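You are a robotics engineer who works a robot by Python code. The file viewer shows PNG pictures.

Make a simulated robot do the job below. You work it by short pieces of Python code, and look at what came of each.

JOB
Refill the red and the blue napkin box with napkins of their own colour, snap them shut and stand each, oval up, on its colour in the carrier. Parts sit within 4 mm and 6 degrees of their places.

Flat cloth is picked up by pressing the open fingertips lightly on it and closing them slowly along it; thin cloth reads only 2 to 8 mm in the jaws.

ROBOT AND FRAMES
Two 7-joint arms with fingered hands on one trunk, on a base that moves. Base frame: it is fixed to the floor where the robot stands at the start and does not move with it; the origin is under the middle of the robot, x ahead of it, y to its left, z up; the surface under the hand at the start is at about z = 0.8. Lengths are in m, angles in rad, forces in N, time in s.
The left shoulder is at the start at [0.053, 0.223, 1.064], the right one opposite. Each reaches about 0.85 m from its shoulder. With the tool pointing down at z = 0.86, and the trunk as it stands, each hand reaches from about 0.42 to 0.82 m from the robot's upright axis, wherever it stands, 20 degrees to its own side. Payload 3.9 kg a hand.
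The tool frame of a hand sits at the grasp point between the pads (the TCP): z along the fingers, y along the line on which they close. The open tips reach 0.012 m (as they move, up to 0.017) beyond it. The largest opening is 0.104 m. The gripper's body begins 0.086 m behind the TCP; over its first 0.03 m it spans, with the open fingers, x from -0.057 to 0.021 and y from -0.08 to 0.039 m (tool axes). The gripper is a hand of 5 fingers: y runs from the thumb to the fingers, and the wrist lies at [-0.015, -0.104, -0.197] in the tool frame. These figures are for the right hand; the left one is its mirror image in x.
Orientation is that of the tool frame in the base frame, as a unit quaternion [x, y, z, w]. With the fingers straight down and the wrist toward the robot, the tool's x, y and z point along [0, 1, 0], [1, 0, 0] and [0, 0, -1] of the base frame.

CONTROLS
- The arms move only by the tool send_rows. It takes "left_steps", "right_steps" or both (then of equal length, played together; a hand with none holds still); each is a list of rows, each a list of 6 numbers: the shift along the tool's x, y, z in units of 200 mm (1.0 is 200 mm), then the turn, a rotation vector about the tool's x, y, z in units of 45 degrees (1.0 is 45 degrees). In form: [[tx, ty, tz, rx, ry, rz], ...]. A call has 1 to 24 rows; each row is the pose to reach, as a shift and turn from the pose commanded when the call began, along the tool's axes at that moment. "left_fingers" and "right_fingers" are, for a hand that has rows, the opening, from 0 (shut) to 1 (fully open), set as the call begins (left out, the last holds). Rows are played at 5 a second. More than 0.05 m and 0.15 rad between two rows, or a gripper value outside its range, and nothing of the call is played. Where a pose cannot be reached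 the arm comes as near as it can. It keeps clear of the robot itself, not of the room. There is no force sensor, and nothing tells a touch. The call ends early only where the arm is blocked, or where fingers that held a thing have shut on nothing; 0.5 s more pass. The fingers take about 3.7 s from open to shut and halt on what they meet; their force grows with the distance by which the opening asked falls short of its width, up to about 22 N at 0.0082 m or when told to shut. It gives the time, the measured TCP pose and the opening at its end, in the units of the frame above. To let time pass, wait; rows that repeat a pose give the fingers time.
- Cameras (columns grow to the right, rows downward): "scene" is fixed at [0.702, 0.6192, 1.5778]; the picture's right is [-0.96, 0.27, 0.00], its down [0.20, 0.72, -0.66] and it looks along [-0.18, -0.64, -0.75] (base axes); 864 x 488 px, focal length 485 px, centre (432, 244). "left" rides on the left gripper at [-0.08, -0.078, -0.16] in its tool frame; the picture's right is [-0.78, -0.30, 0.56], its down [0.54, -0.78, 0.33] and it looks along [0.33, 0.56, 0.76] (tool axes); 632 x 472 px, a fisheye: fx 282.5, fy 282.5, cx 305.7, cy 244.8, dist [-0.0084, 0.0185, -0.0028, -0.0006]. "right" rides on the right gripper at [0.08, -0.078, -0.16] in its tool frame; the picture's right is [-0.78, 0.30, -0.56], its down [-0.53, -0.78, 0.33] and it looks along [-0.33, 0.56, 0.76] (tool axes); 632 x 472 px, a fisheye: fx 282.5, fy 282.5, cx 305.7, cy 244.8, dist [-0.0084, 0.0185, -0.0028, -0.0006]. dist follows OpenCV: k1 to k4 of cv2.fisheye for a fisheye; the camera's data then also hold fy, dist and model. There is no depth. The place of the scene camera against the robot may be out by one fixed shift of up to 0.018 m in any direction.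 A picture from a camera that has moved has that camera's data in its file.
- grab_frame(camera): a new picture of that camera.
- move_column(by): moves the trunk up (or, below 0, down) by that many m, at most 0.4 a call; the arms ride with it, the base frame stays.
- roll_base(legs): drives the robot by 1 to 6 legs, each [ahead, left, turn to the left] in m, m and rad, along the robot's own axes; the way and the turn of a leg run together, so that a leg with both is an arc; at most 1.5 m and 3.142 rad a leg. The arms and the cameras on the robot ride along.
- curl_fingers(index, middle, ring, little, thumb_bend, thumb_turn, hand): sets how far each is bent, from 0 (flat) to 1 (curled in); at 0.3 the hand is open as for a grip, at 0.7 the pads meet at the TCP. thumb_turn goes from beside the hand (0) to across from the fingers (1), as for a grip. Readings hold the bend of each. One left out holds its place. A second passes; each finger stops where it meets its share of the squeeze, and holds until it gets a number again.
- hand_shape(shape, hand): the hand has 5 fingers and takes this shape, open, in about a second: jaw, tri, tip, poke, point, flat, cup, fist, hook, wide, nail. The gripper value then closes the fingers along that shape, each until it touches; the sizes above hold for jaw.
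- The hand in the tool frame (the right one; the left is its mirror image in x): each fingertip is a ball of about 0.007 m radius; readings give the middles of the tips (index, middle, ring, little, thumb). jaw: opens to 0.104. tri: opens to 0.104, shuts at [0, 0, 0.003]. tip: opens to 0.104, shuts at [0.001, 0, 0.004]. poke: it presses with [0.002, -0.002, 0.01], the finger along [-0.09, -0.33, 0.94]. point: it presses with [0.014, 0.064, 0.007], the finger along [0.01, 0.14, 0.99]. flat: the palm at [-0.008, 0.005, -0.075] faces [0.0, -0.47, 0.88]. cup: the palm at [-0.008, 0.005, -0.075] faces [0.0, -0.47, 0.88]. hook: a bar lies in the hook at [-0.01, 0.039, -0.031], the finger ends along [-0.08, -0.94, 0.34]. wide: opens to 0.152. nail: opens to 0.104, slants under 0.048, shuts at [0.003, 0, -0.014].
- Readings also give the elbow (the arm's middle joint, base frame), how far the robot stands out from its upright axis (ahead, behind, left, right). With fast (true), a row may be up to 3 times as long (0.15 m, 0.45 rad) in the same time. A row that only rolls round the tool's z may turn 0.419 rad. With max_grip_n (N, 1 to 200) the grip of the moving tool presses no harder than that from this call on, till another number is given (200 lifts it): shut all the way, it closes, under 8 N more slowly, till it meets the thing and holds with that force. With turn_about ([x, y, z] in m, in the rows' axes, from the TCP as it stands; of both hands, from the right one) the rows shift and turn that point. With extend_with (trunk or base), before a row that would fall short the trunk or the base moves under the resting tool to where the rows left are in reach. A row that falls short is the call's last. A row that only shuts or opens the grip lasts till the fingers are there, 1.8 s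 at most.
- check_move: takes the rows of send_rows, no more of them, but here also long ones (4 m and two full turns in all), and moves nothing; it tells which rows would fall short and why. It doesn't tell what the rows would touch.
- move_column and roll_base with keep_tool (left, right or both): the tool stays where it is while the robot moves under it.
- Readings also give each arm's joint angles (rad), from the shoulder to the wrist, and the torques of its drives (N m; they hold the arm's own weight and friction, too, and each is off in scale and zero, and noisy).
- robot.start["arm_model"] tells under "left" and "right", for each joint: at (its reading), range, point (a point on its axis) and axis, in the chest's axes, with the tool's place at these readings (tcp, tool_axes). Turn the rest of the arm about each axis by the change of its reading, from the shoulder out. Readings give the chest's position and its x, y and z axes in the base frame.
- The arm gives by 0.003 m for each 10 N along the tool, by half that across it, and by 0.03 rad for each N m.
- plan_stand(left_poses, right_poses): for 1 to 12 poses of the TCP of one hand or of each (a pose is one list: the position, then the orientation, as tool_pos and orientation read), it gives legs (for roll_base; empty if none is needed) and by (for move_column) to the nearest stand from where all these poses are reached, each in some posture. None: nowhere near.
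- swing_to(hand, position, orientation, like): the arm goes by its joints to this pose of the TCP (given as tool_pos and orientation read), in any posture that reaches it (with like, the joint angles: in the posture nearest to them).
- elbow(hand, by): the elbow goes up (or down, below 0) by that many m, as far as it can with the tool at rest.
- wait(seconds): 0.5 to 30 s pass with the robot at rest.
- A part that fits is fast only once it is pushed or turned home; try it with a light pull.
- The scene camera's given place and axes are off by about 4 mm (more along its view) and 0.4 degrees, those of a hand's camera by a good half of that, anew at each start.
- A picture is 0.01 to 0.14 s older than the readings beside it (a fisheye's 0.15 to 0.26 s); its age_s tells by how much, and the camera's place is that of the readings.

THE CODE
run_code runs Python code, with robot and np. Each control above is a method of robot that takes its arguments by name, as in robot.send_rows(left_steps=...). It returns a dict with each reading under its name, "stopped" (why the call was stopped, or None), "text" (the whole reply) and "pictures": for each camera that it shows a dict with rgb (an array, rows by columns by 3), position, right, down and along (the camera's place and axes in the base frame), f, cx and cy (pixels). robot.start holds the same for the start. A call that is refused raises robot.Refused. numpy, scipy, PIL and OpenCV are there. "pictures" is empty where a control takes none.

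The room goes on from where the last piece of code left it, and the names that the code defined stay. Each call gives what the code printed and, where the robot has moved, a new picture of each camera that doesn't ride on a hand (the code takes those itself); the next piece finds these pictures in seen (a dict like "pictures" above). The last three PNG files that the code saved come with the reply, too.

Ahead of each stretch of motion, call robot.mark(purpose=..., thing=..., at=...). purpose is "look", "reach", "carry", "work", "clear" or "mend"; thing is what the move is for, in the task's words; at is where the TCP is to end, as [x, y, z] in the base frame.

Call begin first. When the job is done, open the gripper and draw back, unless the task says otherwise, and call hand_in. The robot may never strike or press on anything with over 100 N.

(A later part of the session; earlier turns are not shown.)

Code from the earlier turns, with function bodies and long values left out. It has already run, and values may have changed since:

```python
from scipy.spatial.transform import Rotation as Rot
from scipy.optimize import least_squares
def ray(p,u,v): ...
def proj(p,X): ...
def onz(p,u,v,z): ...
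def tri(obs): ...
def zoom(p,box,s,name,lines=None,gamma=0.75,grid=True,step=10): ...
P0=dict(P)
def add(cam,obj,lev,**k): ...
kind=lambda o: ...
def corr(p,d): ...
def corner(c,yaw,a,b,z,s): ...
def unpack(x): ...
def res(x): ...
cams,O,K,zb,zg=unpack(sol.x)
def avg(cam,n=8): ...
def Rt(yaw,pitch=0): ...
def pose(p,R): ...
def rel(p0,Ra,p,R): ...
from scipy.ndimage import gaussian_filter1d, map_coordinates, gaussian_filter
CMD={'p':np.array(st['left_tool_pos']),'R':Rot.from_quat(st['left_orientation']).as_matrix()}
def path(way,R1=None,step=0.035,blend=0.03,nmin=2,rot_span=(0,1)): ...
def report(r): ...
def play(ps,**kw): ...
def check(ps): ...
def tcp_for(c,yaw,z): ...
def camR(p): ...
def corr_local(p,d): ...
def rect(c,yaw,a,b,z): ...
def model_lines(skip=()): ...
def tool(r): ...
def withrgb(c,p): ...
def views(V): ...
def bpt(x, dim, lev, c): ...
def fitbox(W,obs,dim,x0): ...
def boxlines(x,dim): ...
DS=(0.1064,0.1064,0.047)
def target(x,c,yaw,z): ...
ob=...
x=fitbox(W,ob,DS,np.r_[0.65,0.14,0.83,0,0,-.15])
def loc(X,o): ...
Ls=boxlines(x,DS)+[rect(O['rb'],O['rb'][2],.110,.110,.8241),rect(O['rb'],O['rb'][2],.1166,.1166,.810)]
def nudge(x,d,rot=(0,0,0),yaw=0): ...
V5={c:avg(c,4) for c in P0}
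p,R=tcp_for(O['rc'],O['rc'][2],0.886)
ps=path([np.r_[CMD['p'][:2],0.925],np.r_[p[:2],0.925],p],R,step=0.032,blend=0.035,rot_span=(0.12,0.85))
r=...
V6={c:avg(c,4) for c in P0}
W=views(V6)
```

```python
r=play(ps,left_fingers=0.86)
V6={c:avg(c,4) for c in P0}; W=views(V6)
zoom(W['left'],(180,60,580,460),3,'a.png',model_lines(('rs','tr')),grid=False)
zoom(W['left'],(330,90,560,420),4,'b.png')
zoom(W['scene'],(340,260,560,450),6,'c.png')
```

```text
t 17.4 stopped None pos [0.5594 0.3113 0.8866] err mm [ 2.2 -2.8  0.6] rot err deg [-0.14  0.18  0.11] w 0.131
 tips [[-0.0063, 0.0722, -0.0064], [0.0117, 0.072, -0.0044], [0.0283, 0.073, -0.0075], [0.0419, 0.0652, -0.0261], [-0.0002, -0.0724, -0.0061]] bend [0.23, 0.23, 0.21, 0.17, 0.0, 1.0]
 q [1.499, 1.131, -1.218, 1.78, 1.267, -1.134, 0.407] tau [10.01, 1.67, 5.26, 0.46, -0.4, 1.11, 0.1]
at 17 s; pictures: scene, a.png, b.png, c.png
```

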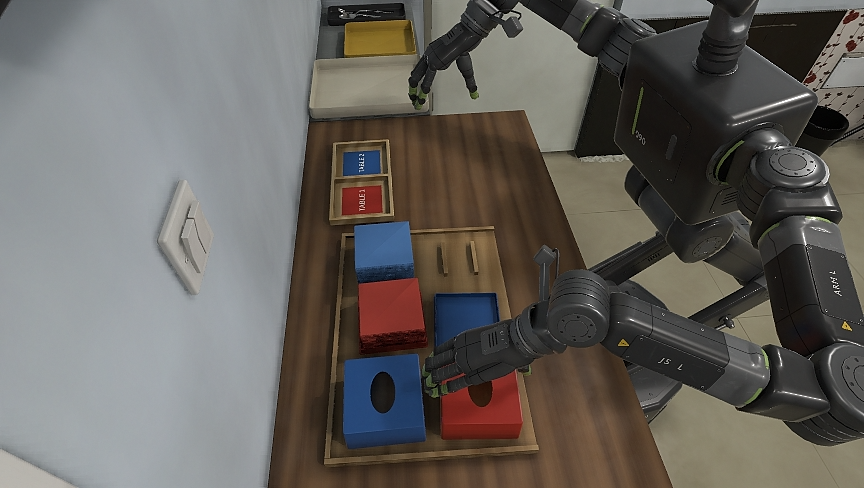

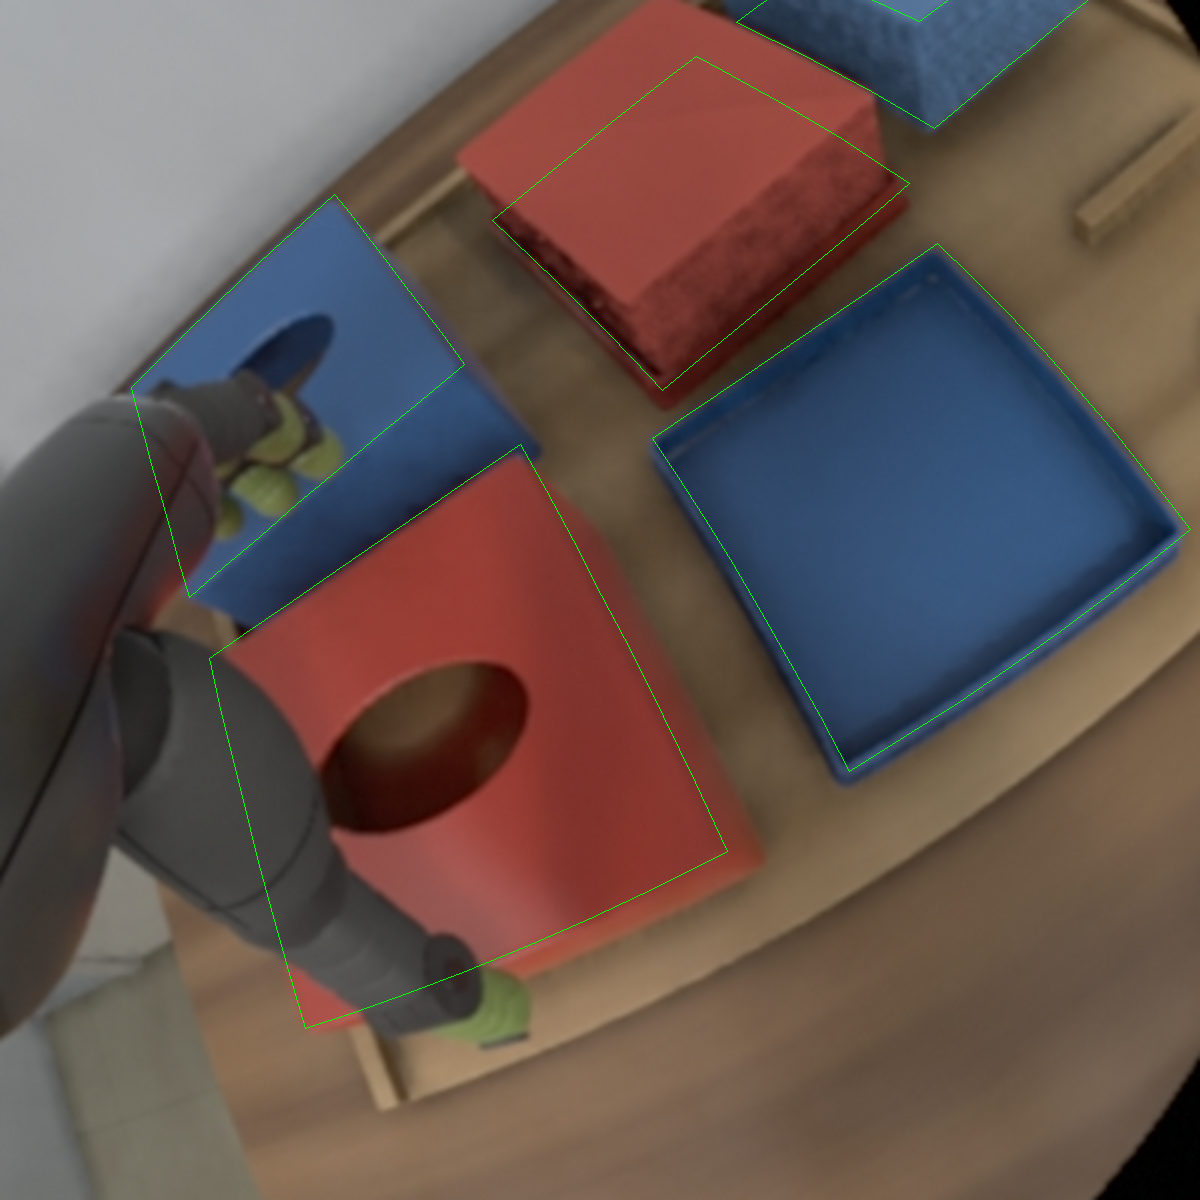

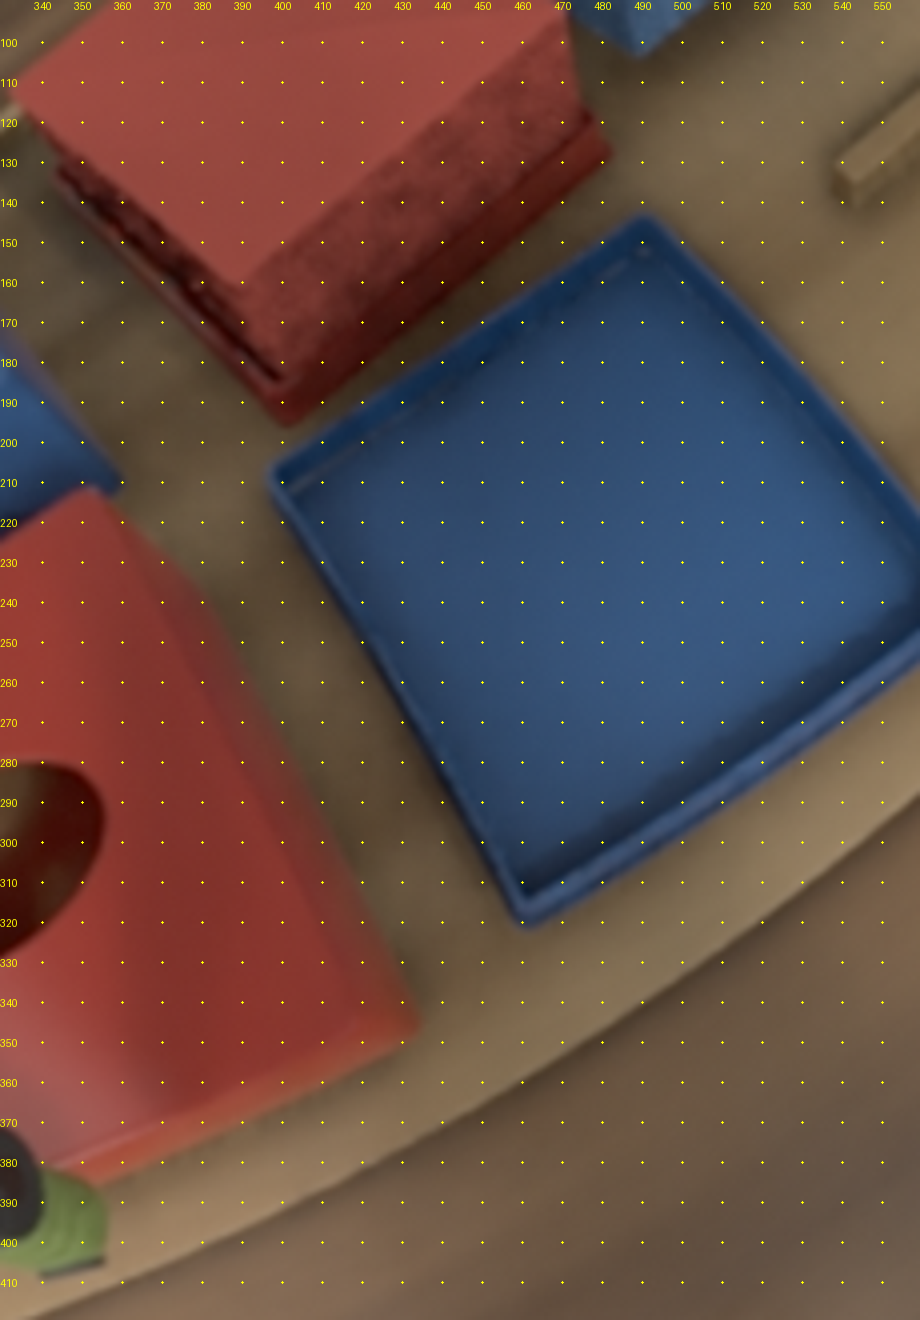

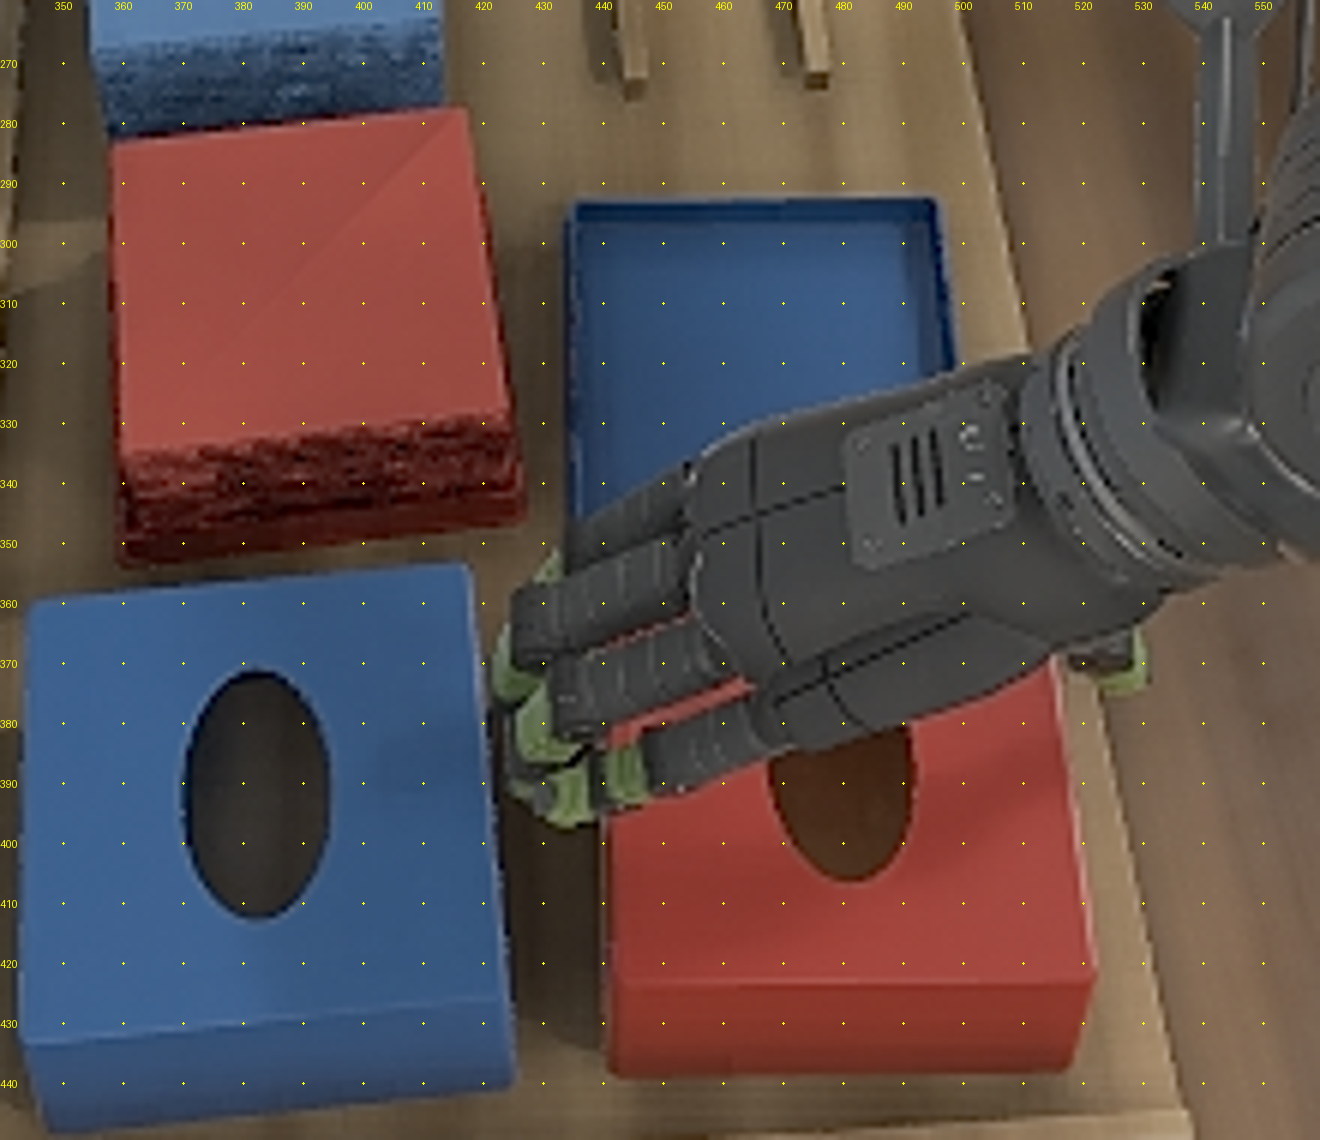

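```python
p,R=tcp_for(O['rc'],O['rc'][2],0.8555); p=p-R[:,1]*0.0027+R[:,0]*0.001
r=play(path([p],R,step=0.014))
r=play([(p,R)],left_fingers=0.68,max_grip_n=20)
V7={c:avg(c,4) for c in P0}; W=views(V7)
zoom(W['left'],(200,160,480,440),5,'a.png',model_lines(('rs','tr')),grid=False)
zoom(W['scene'],(400,300,560,450),7,'c.png')
```

```text
t 18.5 stopped None pos [0.5536 0.3132 0.8561] err mm [-1.3 -2.5  0.6] rot err deg [-0.14  0.18  0.11] w 0.131
 tips [[-0.0063, 0.0722, -0.0064], [0.0117, 0.072, -0.0044], [0.0283, 0.073, -0.0075], [0.0419, 0.0652, -0.0261], [-0.0002, -0.0724, -0.0061]] bend [0.23, 0.23, 0.21, 0.17, 0.0, 1.0]
 q [1.431, 1.148, -1.236, 1.798, 1.223, -1.065, 0.422] tau [9.82, 1.92, 4.4, -0.08, -0.36, 1.14, 0.14]
t 19.6 stopped None pos [0.5545 0.3136 0.8563] err mm [-0.4 -2.1  0.8] rot err deg [0.   0.   0.11] w 0.117
 tips [[-0.0059, 0.0661, -0.0019], [0.0109, 0.0648, -0.0007], [0.0275, 0.0645, -0.0024], [0.0429, 0.0579, -0.0199], [-0.0016, -0.0631, -0.0015]] bend [0.27, 0.27, 0.26, 0.28, 0.38, 0.97]
 q [1.431, 1.15, -1.234, 1.799, 1.222, -1.063, 0.424] tau [8.85, 2.6, 3.86, 0.77, -0.4, 1.14, 0.05]
at 20 s; pictures: scene, a.png, c.png
```

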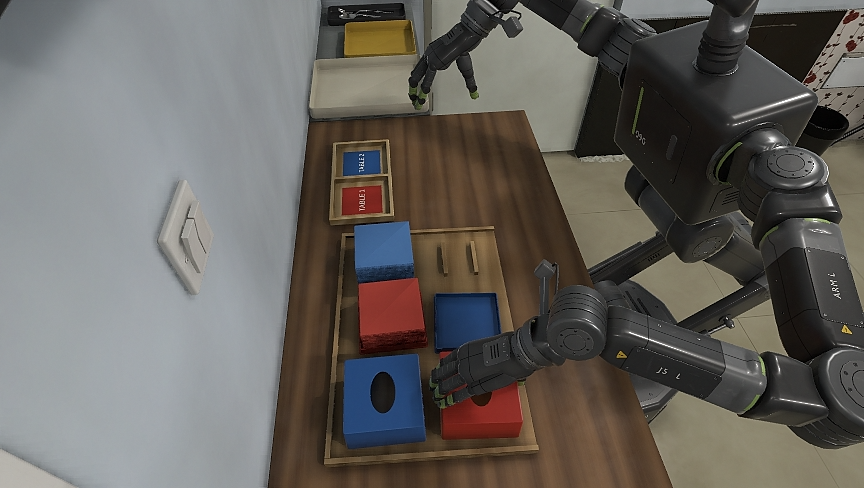

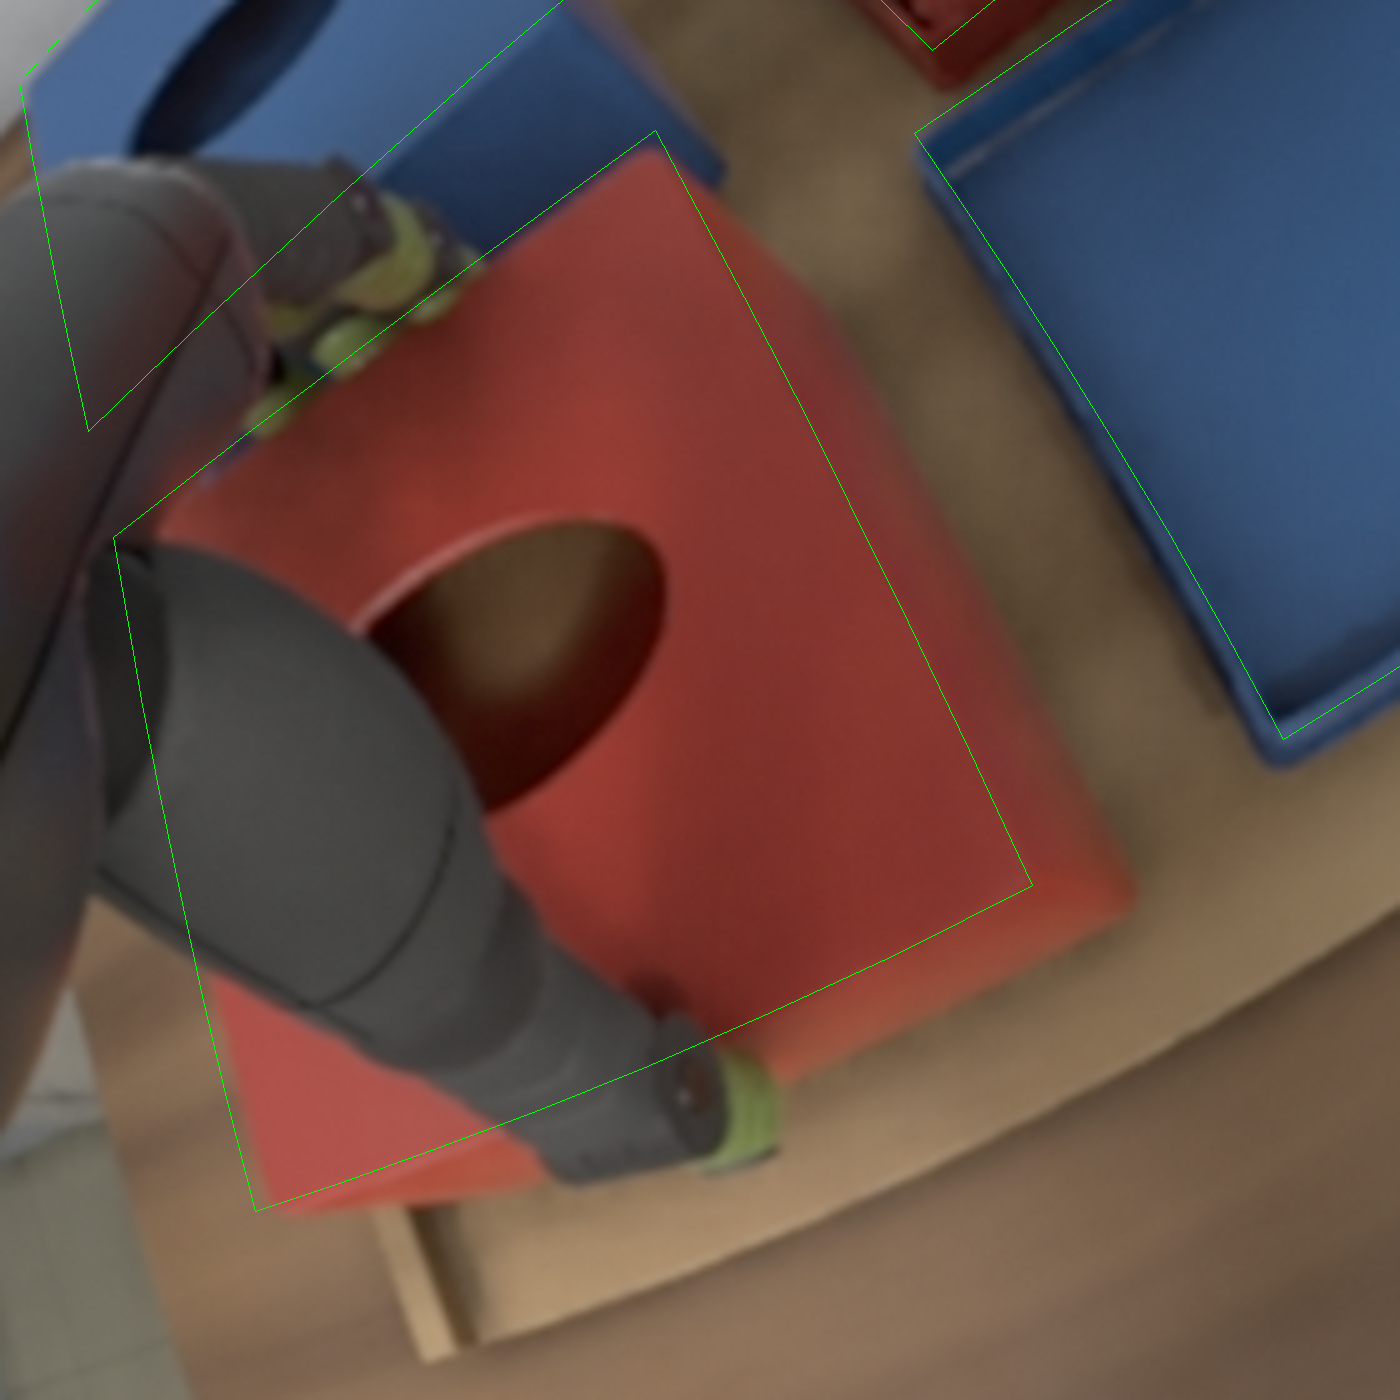

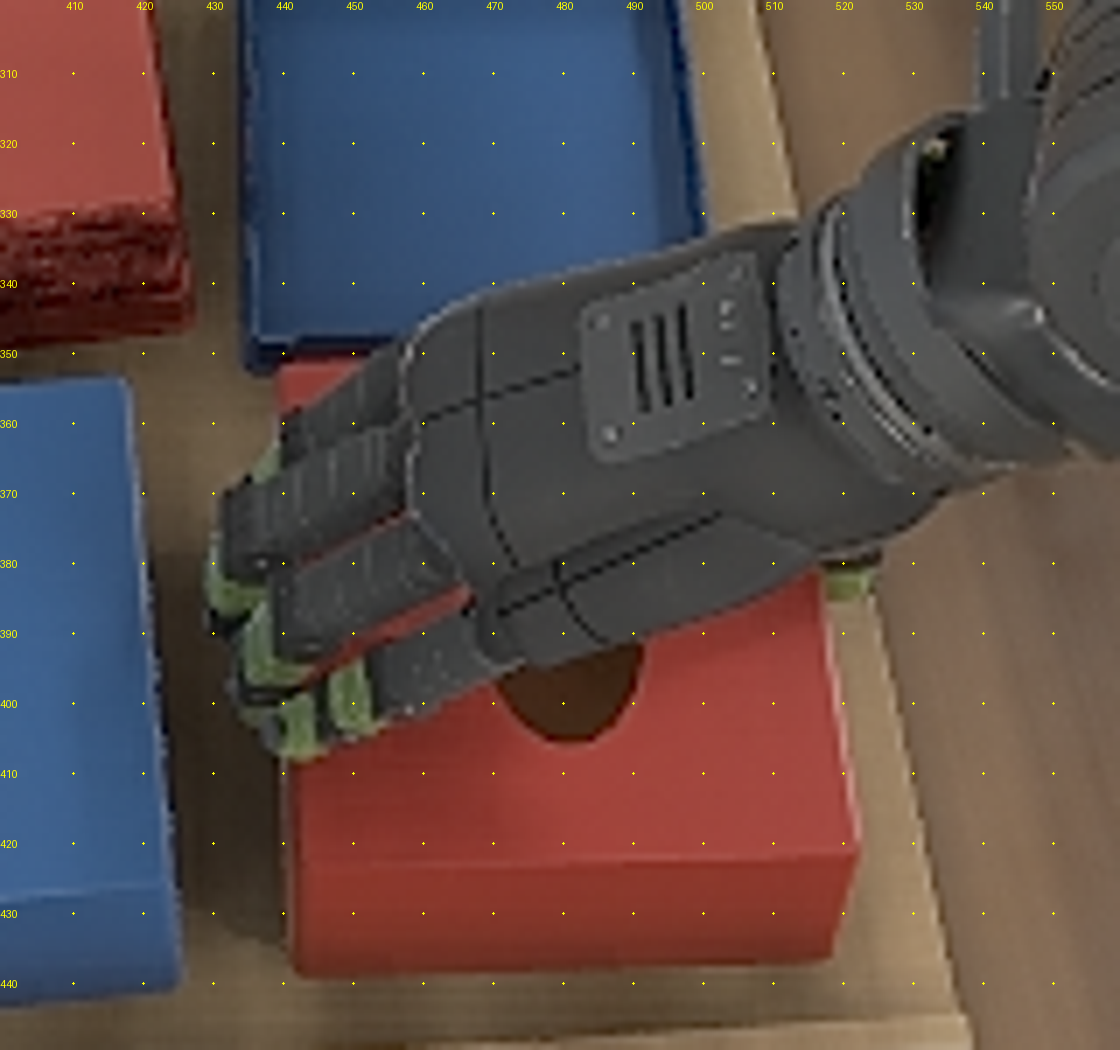

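```python
pt,_=tcp_for(O['rb'],O['rb'][2],0.86)
robot.mark(purpose='carry',thing='red box cover',at=list(map(float,pt)))
r=play(path([CMD['p']+[0,0,0.045],CMD['p']+[0.0,-0.03,0.082]],step=0.022))
V8={c:avg(c,4) for c in P0}; W=views(V8)
zoom(W['left'],(200,160,480,440),5,'a.png')
zoom(W['scene'],(400,270,560,450),7,'c.png')
```

```text
t 22.1 stopped None pos [0.5523 0.2864 0.9378] err mm [-2.6  0.7  0.3] rot err deg [-0.14  0.18  0.11] w 0.1127
 tips [[-0.0059, 0.0661, -0.0019], [0.0111, 0.0664, 0.0017], [0.0268, 0.0658, -0.0034], [0.0436, 0.0559, -0.0188], [0.0008, -0.0615, -0.0003]] bend [0.26, 0.26, 0.26, 0.31, 0.38, 0.97]
 q [1.606, 1.082, -1.192, 1.81, 1.299, -1.269, 0.468] tau [10.21, 1.14, 4.84, 0.07, -0.41, 1.22, 0.08]
at 22 s; pictures: scene, a.png, c.png
```

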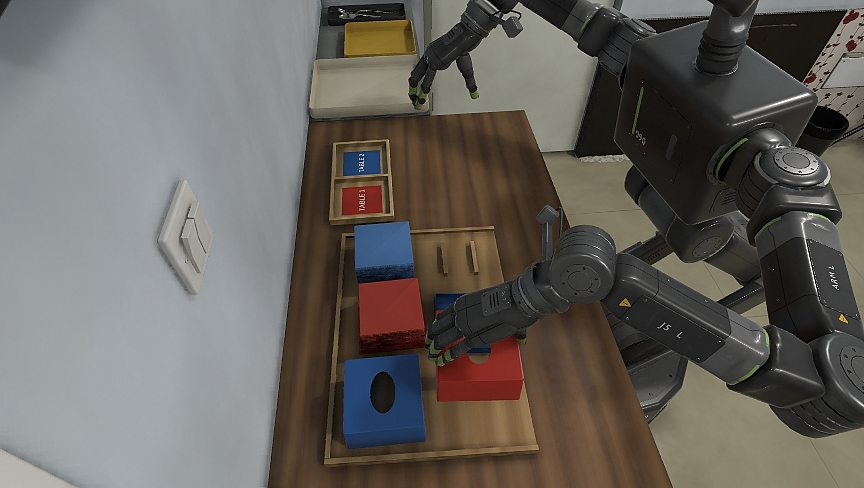

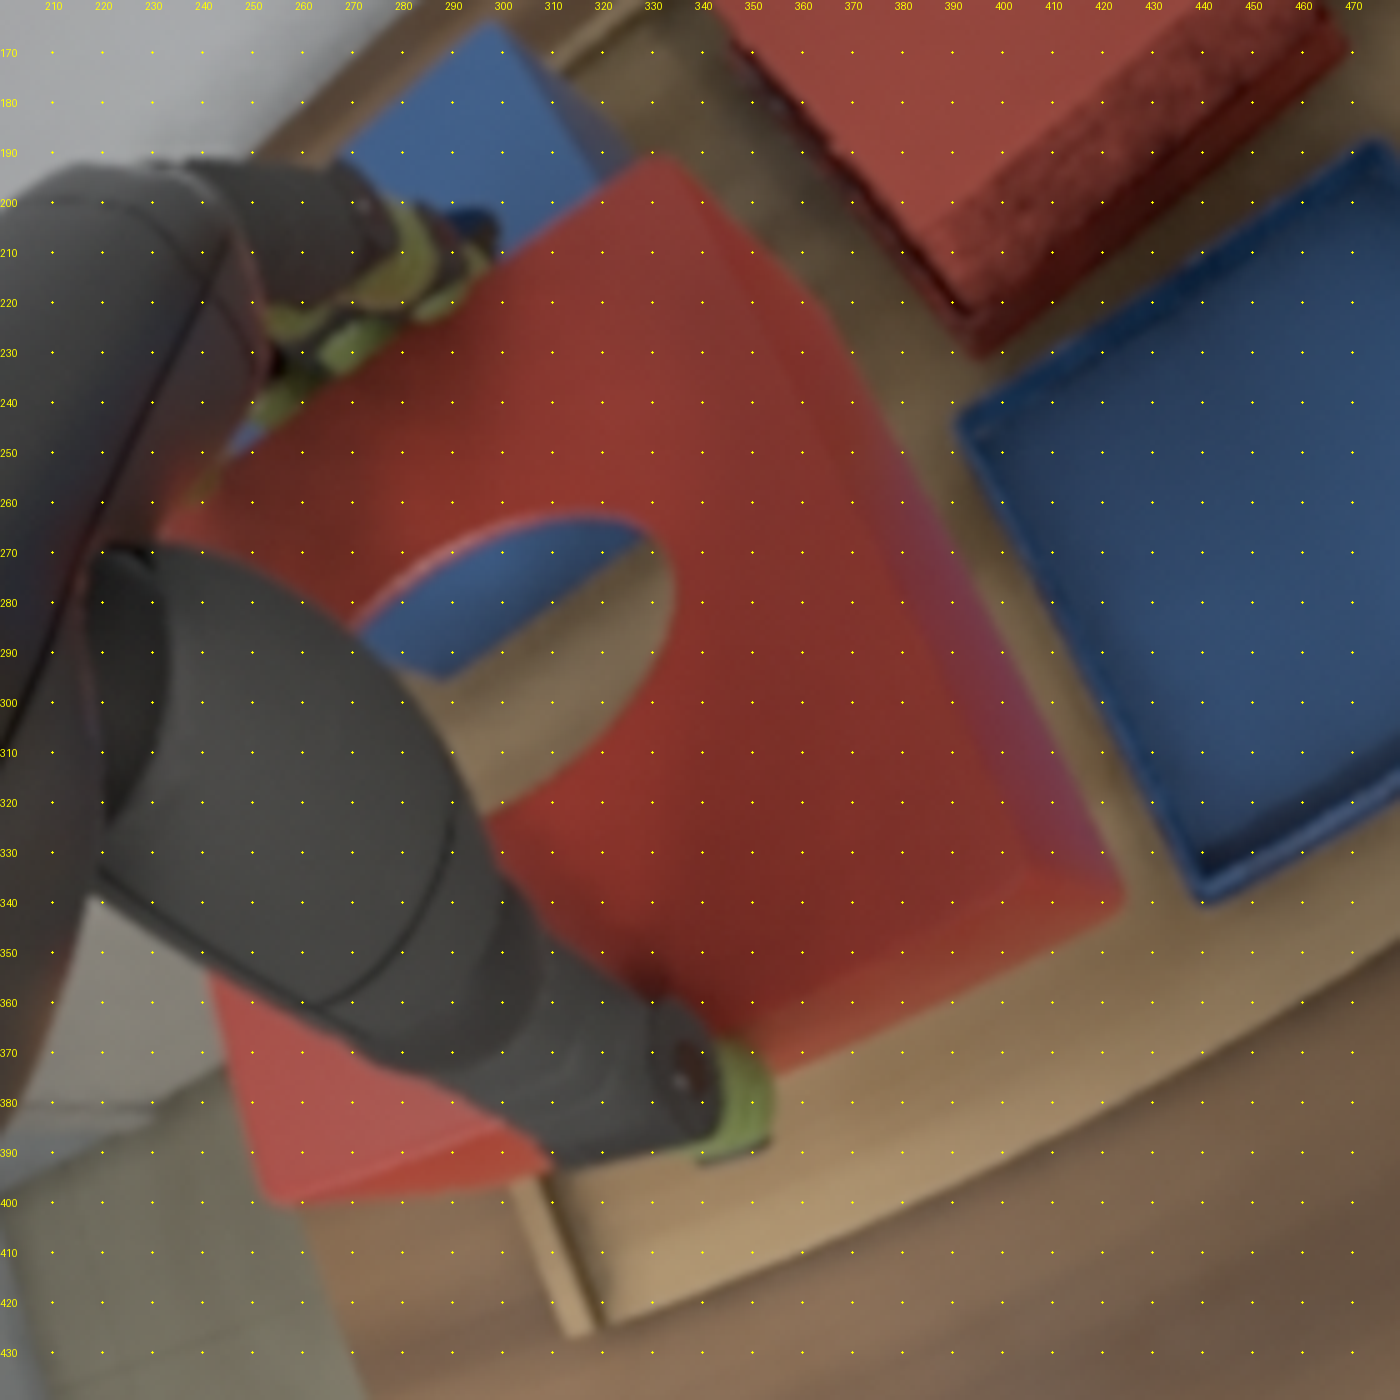

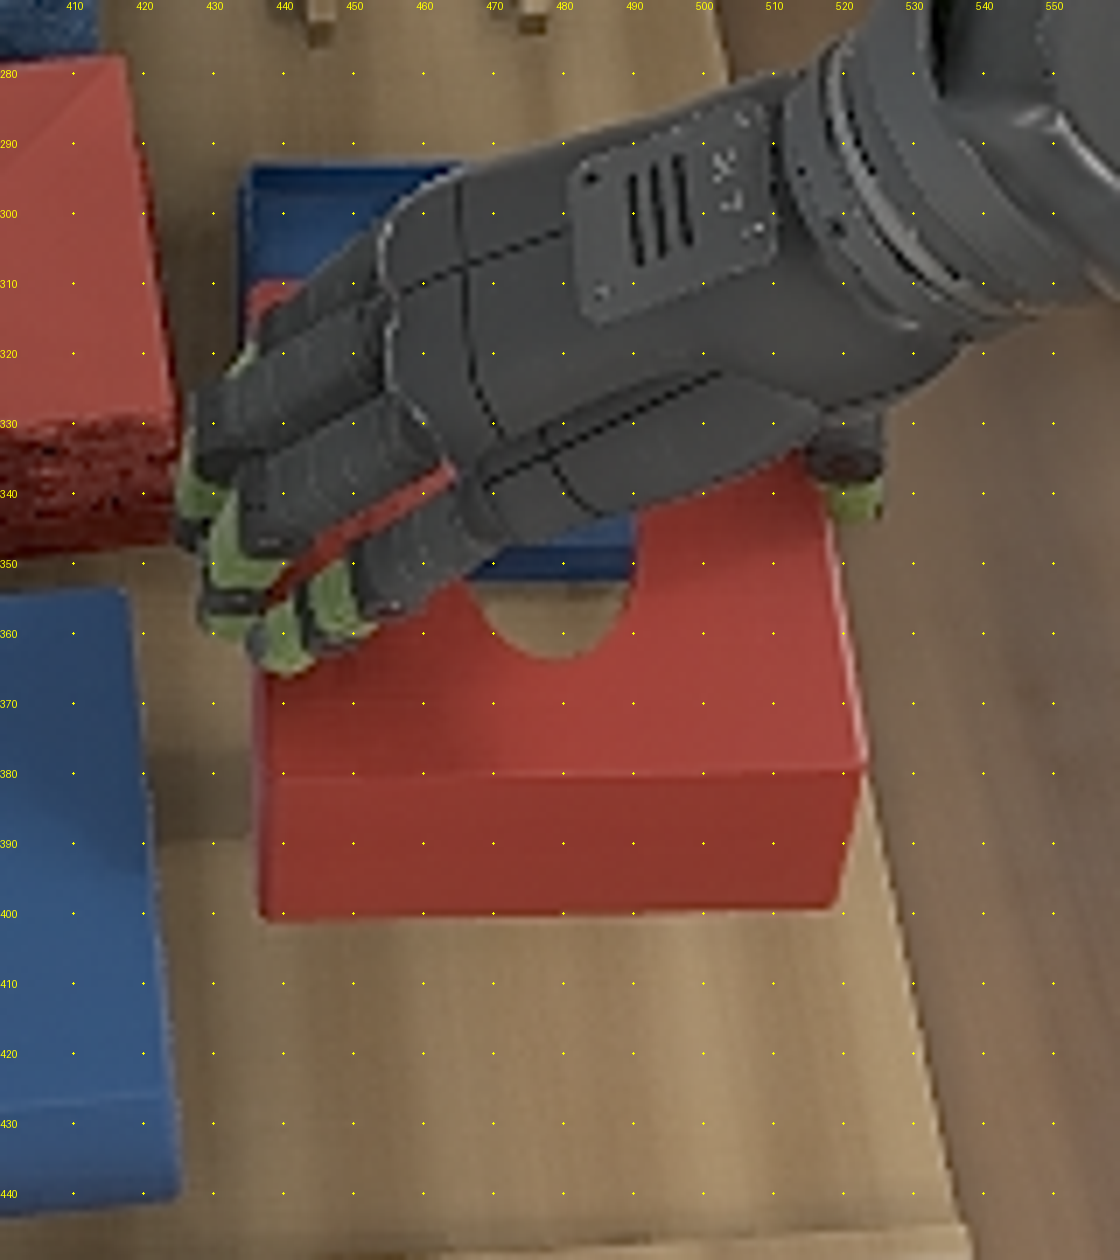

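```python
DC=(0.117,0.117,0.059)
def iscol(c,col):
    r_,g,b=c
    return (r_>1.75*g and r_>1.6*b and r_>25) if col=='r' else (b>1.55*r_ and b>1.2*g and b>25)
def edgepts(p,A,B,col,n=30,w=4.0,trim=0.07):
    img=(p['rgb']/255.)**1.5; out=[]
    for t in np.linspace(trim,1-trim,n):
        X=A+(B-A)*t; q,q2=proj(p,[X,X+(B-A)*0.01]); d=q2-q; d/=np.linalg.norm(d); nn=np.array([d[1],-d[0]])
        if not(6<q[0]<img.shape[1]-6 and 6<q[1]<img.shape[0]-6): continue
        s=np.arange(-w,w+.01,0.25); U=q+s[:,None]*nn
        pr=np.stack([map_coordinates(img[...,k],[U[:,1],U[:,0]],order=1) for k in range(3)],1)
        a,b=pr[:4].mean(0),pr[-4:].mean(0); ia,ib=iscol(255*a**(1/1.5),col),iscol(255*b**(1/1.5),col)
        if ia==ib: continue
        oc=255*(b if ia else a)**(1/1.5)
        if (oc.max()-oc.min())<0.2*oc.max() or oc.max()<12 or (oc[1]>0.93*oc[0] and oc[1]>oc[2]): continue   # hand
        f=(pr-a)@(b-a)/((b-a)@(b-a))-0.5; k=np.where(f[:-1]*f[1:]<0)[0]
        if len(k)!=1: continue
        k=k[0]; out.append((t,q+nn*(s[k]+0.25*f[k]/(f[k]-f[k+1])),nn))
    return out
def edgefit(W,edges,dim,x0,col,free=range(6),w=None,show=True):
    x=np.array(x0,float); free=list(free); w=w or {'left':4.5,'right':3,'scene':2.5}
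    for it in range(4):
        E=[(cam,a,b,edgepts(W[cam],bpt(x,dim,a[0],a[1:]),bpt(x,dim,b[0],b[1:]),col,w=w[cam])) for cam,es in edges.items() for a,b in [e.split('-') for e in es]]
        def f(y,parts=False):
            z=x.copy(); z[free]=y; rr=[]
            for cam,a,b,pts in E:
                A,B=bpt(z,dim,a[0],a[1:]),bpt(z,dim,b[0],b[1:])
                rr.append(np.sum((proj(W[cam],[A+(B-A)*t for t,_,_ in pts])-[q for _,q,_ in pts])*[n for _,_,n in pts],1) if pts else np.zeros(0))
            return rr if parts else np.r_[np.concatenate(rr),(z-x0)[:3]/0.003,(z-x0)[3:]/0.02]
        s=least_squares(f,x[free],loss='soft_l1',f_scale=0.4,x_scale=0.01); x[free]=s.x
    if show:
        for (cam,a,b,_),rr in zip(E,f(s.x,True)):
            if len(rr): print('  ',cam,a,b,len(rr),rr.mean().round(2),rr.std().round(2))
    print('bottom centre',x[:3],'ypr',Rot.from_rotvec(x[3:]).as_euler('ZYX',degrees=True).round(2))
    return x
ob={'left':dict(tFR=(332.5,188.5),tNR=(405,334),tNL=(252.5,401),bNR=(425.7,340),bFR=(364,220)),
'scene':dict(tFL=(437,380.5),tNL=(523.7,379),tFR=(435.3,309.5),bFL=(436.3,401.3),bNL=(518.7,399.3))}
x=fitbox(W,ob,DC,np.r_[0.55,0.29,0.89,0,0,-.25])
EL=['tFL-tFR','bFR-bNR','bNR-bNL','tNL-tFL']; ES=['bFL-bNL','tNL-tNR','tFR-tNR','bFL-bFR']
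x=edgefit(W,{'left':EL,'scene':ES},DC,x,'r')
xb=edgefit(W,{'left':['bNR-bNL','bNL-bFL'],'scene':['bFL-bNL'],'right':['bNR-bNL','bNR-bFR']},DC,np.r_[O['rb'][:2],.8105,0,0,O['rb'][2]],'r',free=[0,1,5])
xs=edgefit(W,{'left':['tFL-tFR','tFR-tNR'],'scene':['tFR-tNR','tFL-tFR'],'right':['tFL-tFR','tFL-tNL']},DS,np.r_[O['rb'][:2],.814,0,0,O['rb'][2]],'r',free=[0,1,2,5])
zoom(W['left'],(200,60,520,440),4,'a.png',boxlines(x,DC)+boxlines(xs,DS)[:1]+boxlines(xb,DC)[1:2],grid=False)
```

```text
bottom centre [0.5581 0.2938 0.8906] yaw,pitch,roll [-14.61   1.     0.66] rms 0.99
[ 0.  -2.   2.4  0.3 -1.  -0.1  0.1 -0.3 -0.1  0.1 -0.1  2.1 -0.   1.7 -0.2  0.5  0.9 -0.1 -0.2  0.1]
   left tFL tFR 14 0.2 0.71
   left bFR bNR 30 0.02 0.23
   left bNR bNL 17 -0.1 0.2
   scene bFL bNL 30 -0.06 0.13
   scene tNL tNR 17 -0.06 0.55
   scene bFL bFR 14 -0.53 0.54
bottom centre [0.5576 0.2941 0.8901] ypr [-14.59   0.91   1.13]
   left bNR bNL 30 -0.15 0.34
   left bNL bFL 16 1.76 0.95
   scene bFL bNL 17 1.48 0.26
   right bNR bNL 30 0.18 0.29
   right bNR bFR 5 -0.3 0.06
bottom centre [0.6571 0.1347 0.8105] ypr [-9.34  0.    0.  ]
   left tFL tFR 30 -0.23 0.52
   left tFR tNR 15 0.79 0.12
   scene tFR tNR 30 -0.18 0.09
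   scene tFL tFR 30 0.19 0.15
   right tFL tFR 30 -0.32 0.47
   right tFL tNL 30 -0.18 0.08
bottom centre [0.658  0.1365 0.8156] ypr [-7.98  0.    0.  ]
at 22 s; pictures: a.png
```

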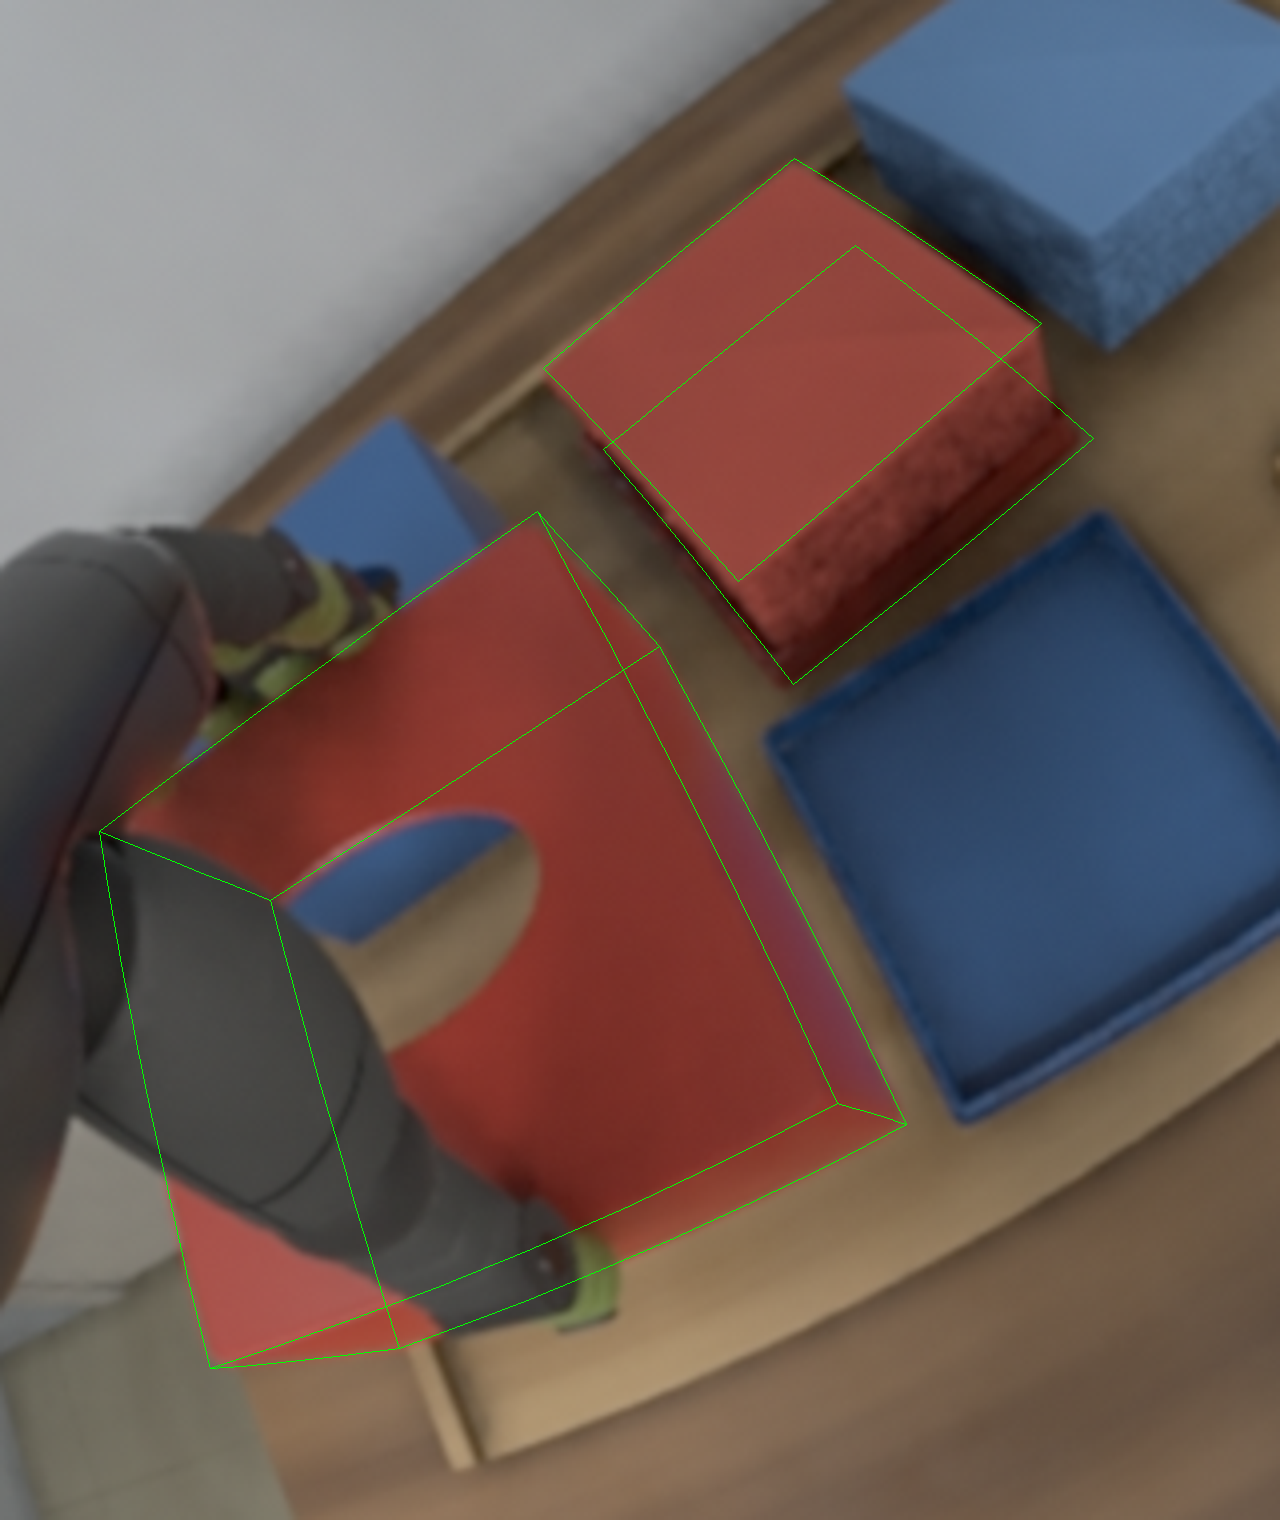

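```python
p,R=target(x,np.array([0.6565,0.1375]),np.radians(-8.4),0.869)
r=play(path([p+[-0.004,0.006,0.024],p],R,step=0.028,blend=0.02,rot_span=(0,0.8)))
V9={c:avg(c,4) for c in P0}; W=views(V9)
ER=['tFL-tFR','tFL-tNL','bNL-tNL','bFR-tFR']
x=edgefit(W,{'left':EL+['bFR-tFR','bNL-tNL'],'scene':['tNL-tNR','tFR-tNR','tFL-tFR','bFL-tFL'],'right':ER},DC,np.r_[.6575,.138,.869,0,0,np.radians(-8.4)],'r')
zoom(W['left'],(220,170,480,430),5,'a.png')
zoom(W['right'],(30,10,190,170),8,'b.png')
zoom(W['scene'],(340,240,460,365),9,'c.png')
```

```text
t 24.6 stopped None pos [0.6537 0.1301 0.9185] err mm [-0.4  0.2  2. ] rot err deg [-0.11 -0.14  0.1 ] w 0.1128
 tips [[-0.007, 0.065, -0.0012], [0.0107, 0.0647, 0.0026], [0.0265, 0.065, -0.0027], [0.0436, 0.0559, -0.0188], [0.0008, -0.0615, -0.0003]] bend [0.26, 0.27, 0.26, 0.31, 0.38, 0.97]
 q [1.644, 0.55, -1.283, 1.442, 1.045, -1.288, 0.74] tau [14.38, 0.34, 4.58, 0.6, -0.74, 1.18, 0.08]
   left tFL tFR 17 0.52 0.52
   left bFR bNR 6 -0.27 0.2
   left bNR bNL 1 -0.43 0.0
   left tNL tFL 8 0.07 0.13
   left bFR tFR 30 -0.3 0.54
   left bNL tNL 30 0.21 0.23
   scene tNL tNR 17 0.15 0.54
   scene tFL tFR 6 0.27 0.06
   scene bFL tFL 30 0.33 0.19
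   right tFL tFR 15 -0.72 0.3
   right tFL tNL 10 0.95 0.38
   right bNL tNL 30 0.34 0.24
   right bFR tFR 29 0.08 0.36
bottom centre [0.6571 0.1381 0.8699] ypr [-7.78  0.18 -0.12]
at 25 s; pictures: scene, a.png, b.png, c.png
```

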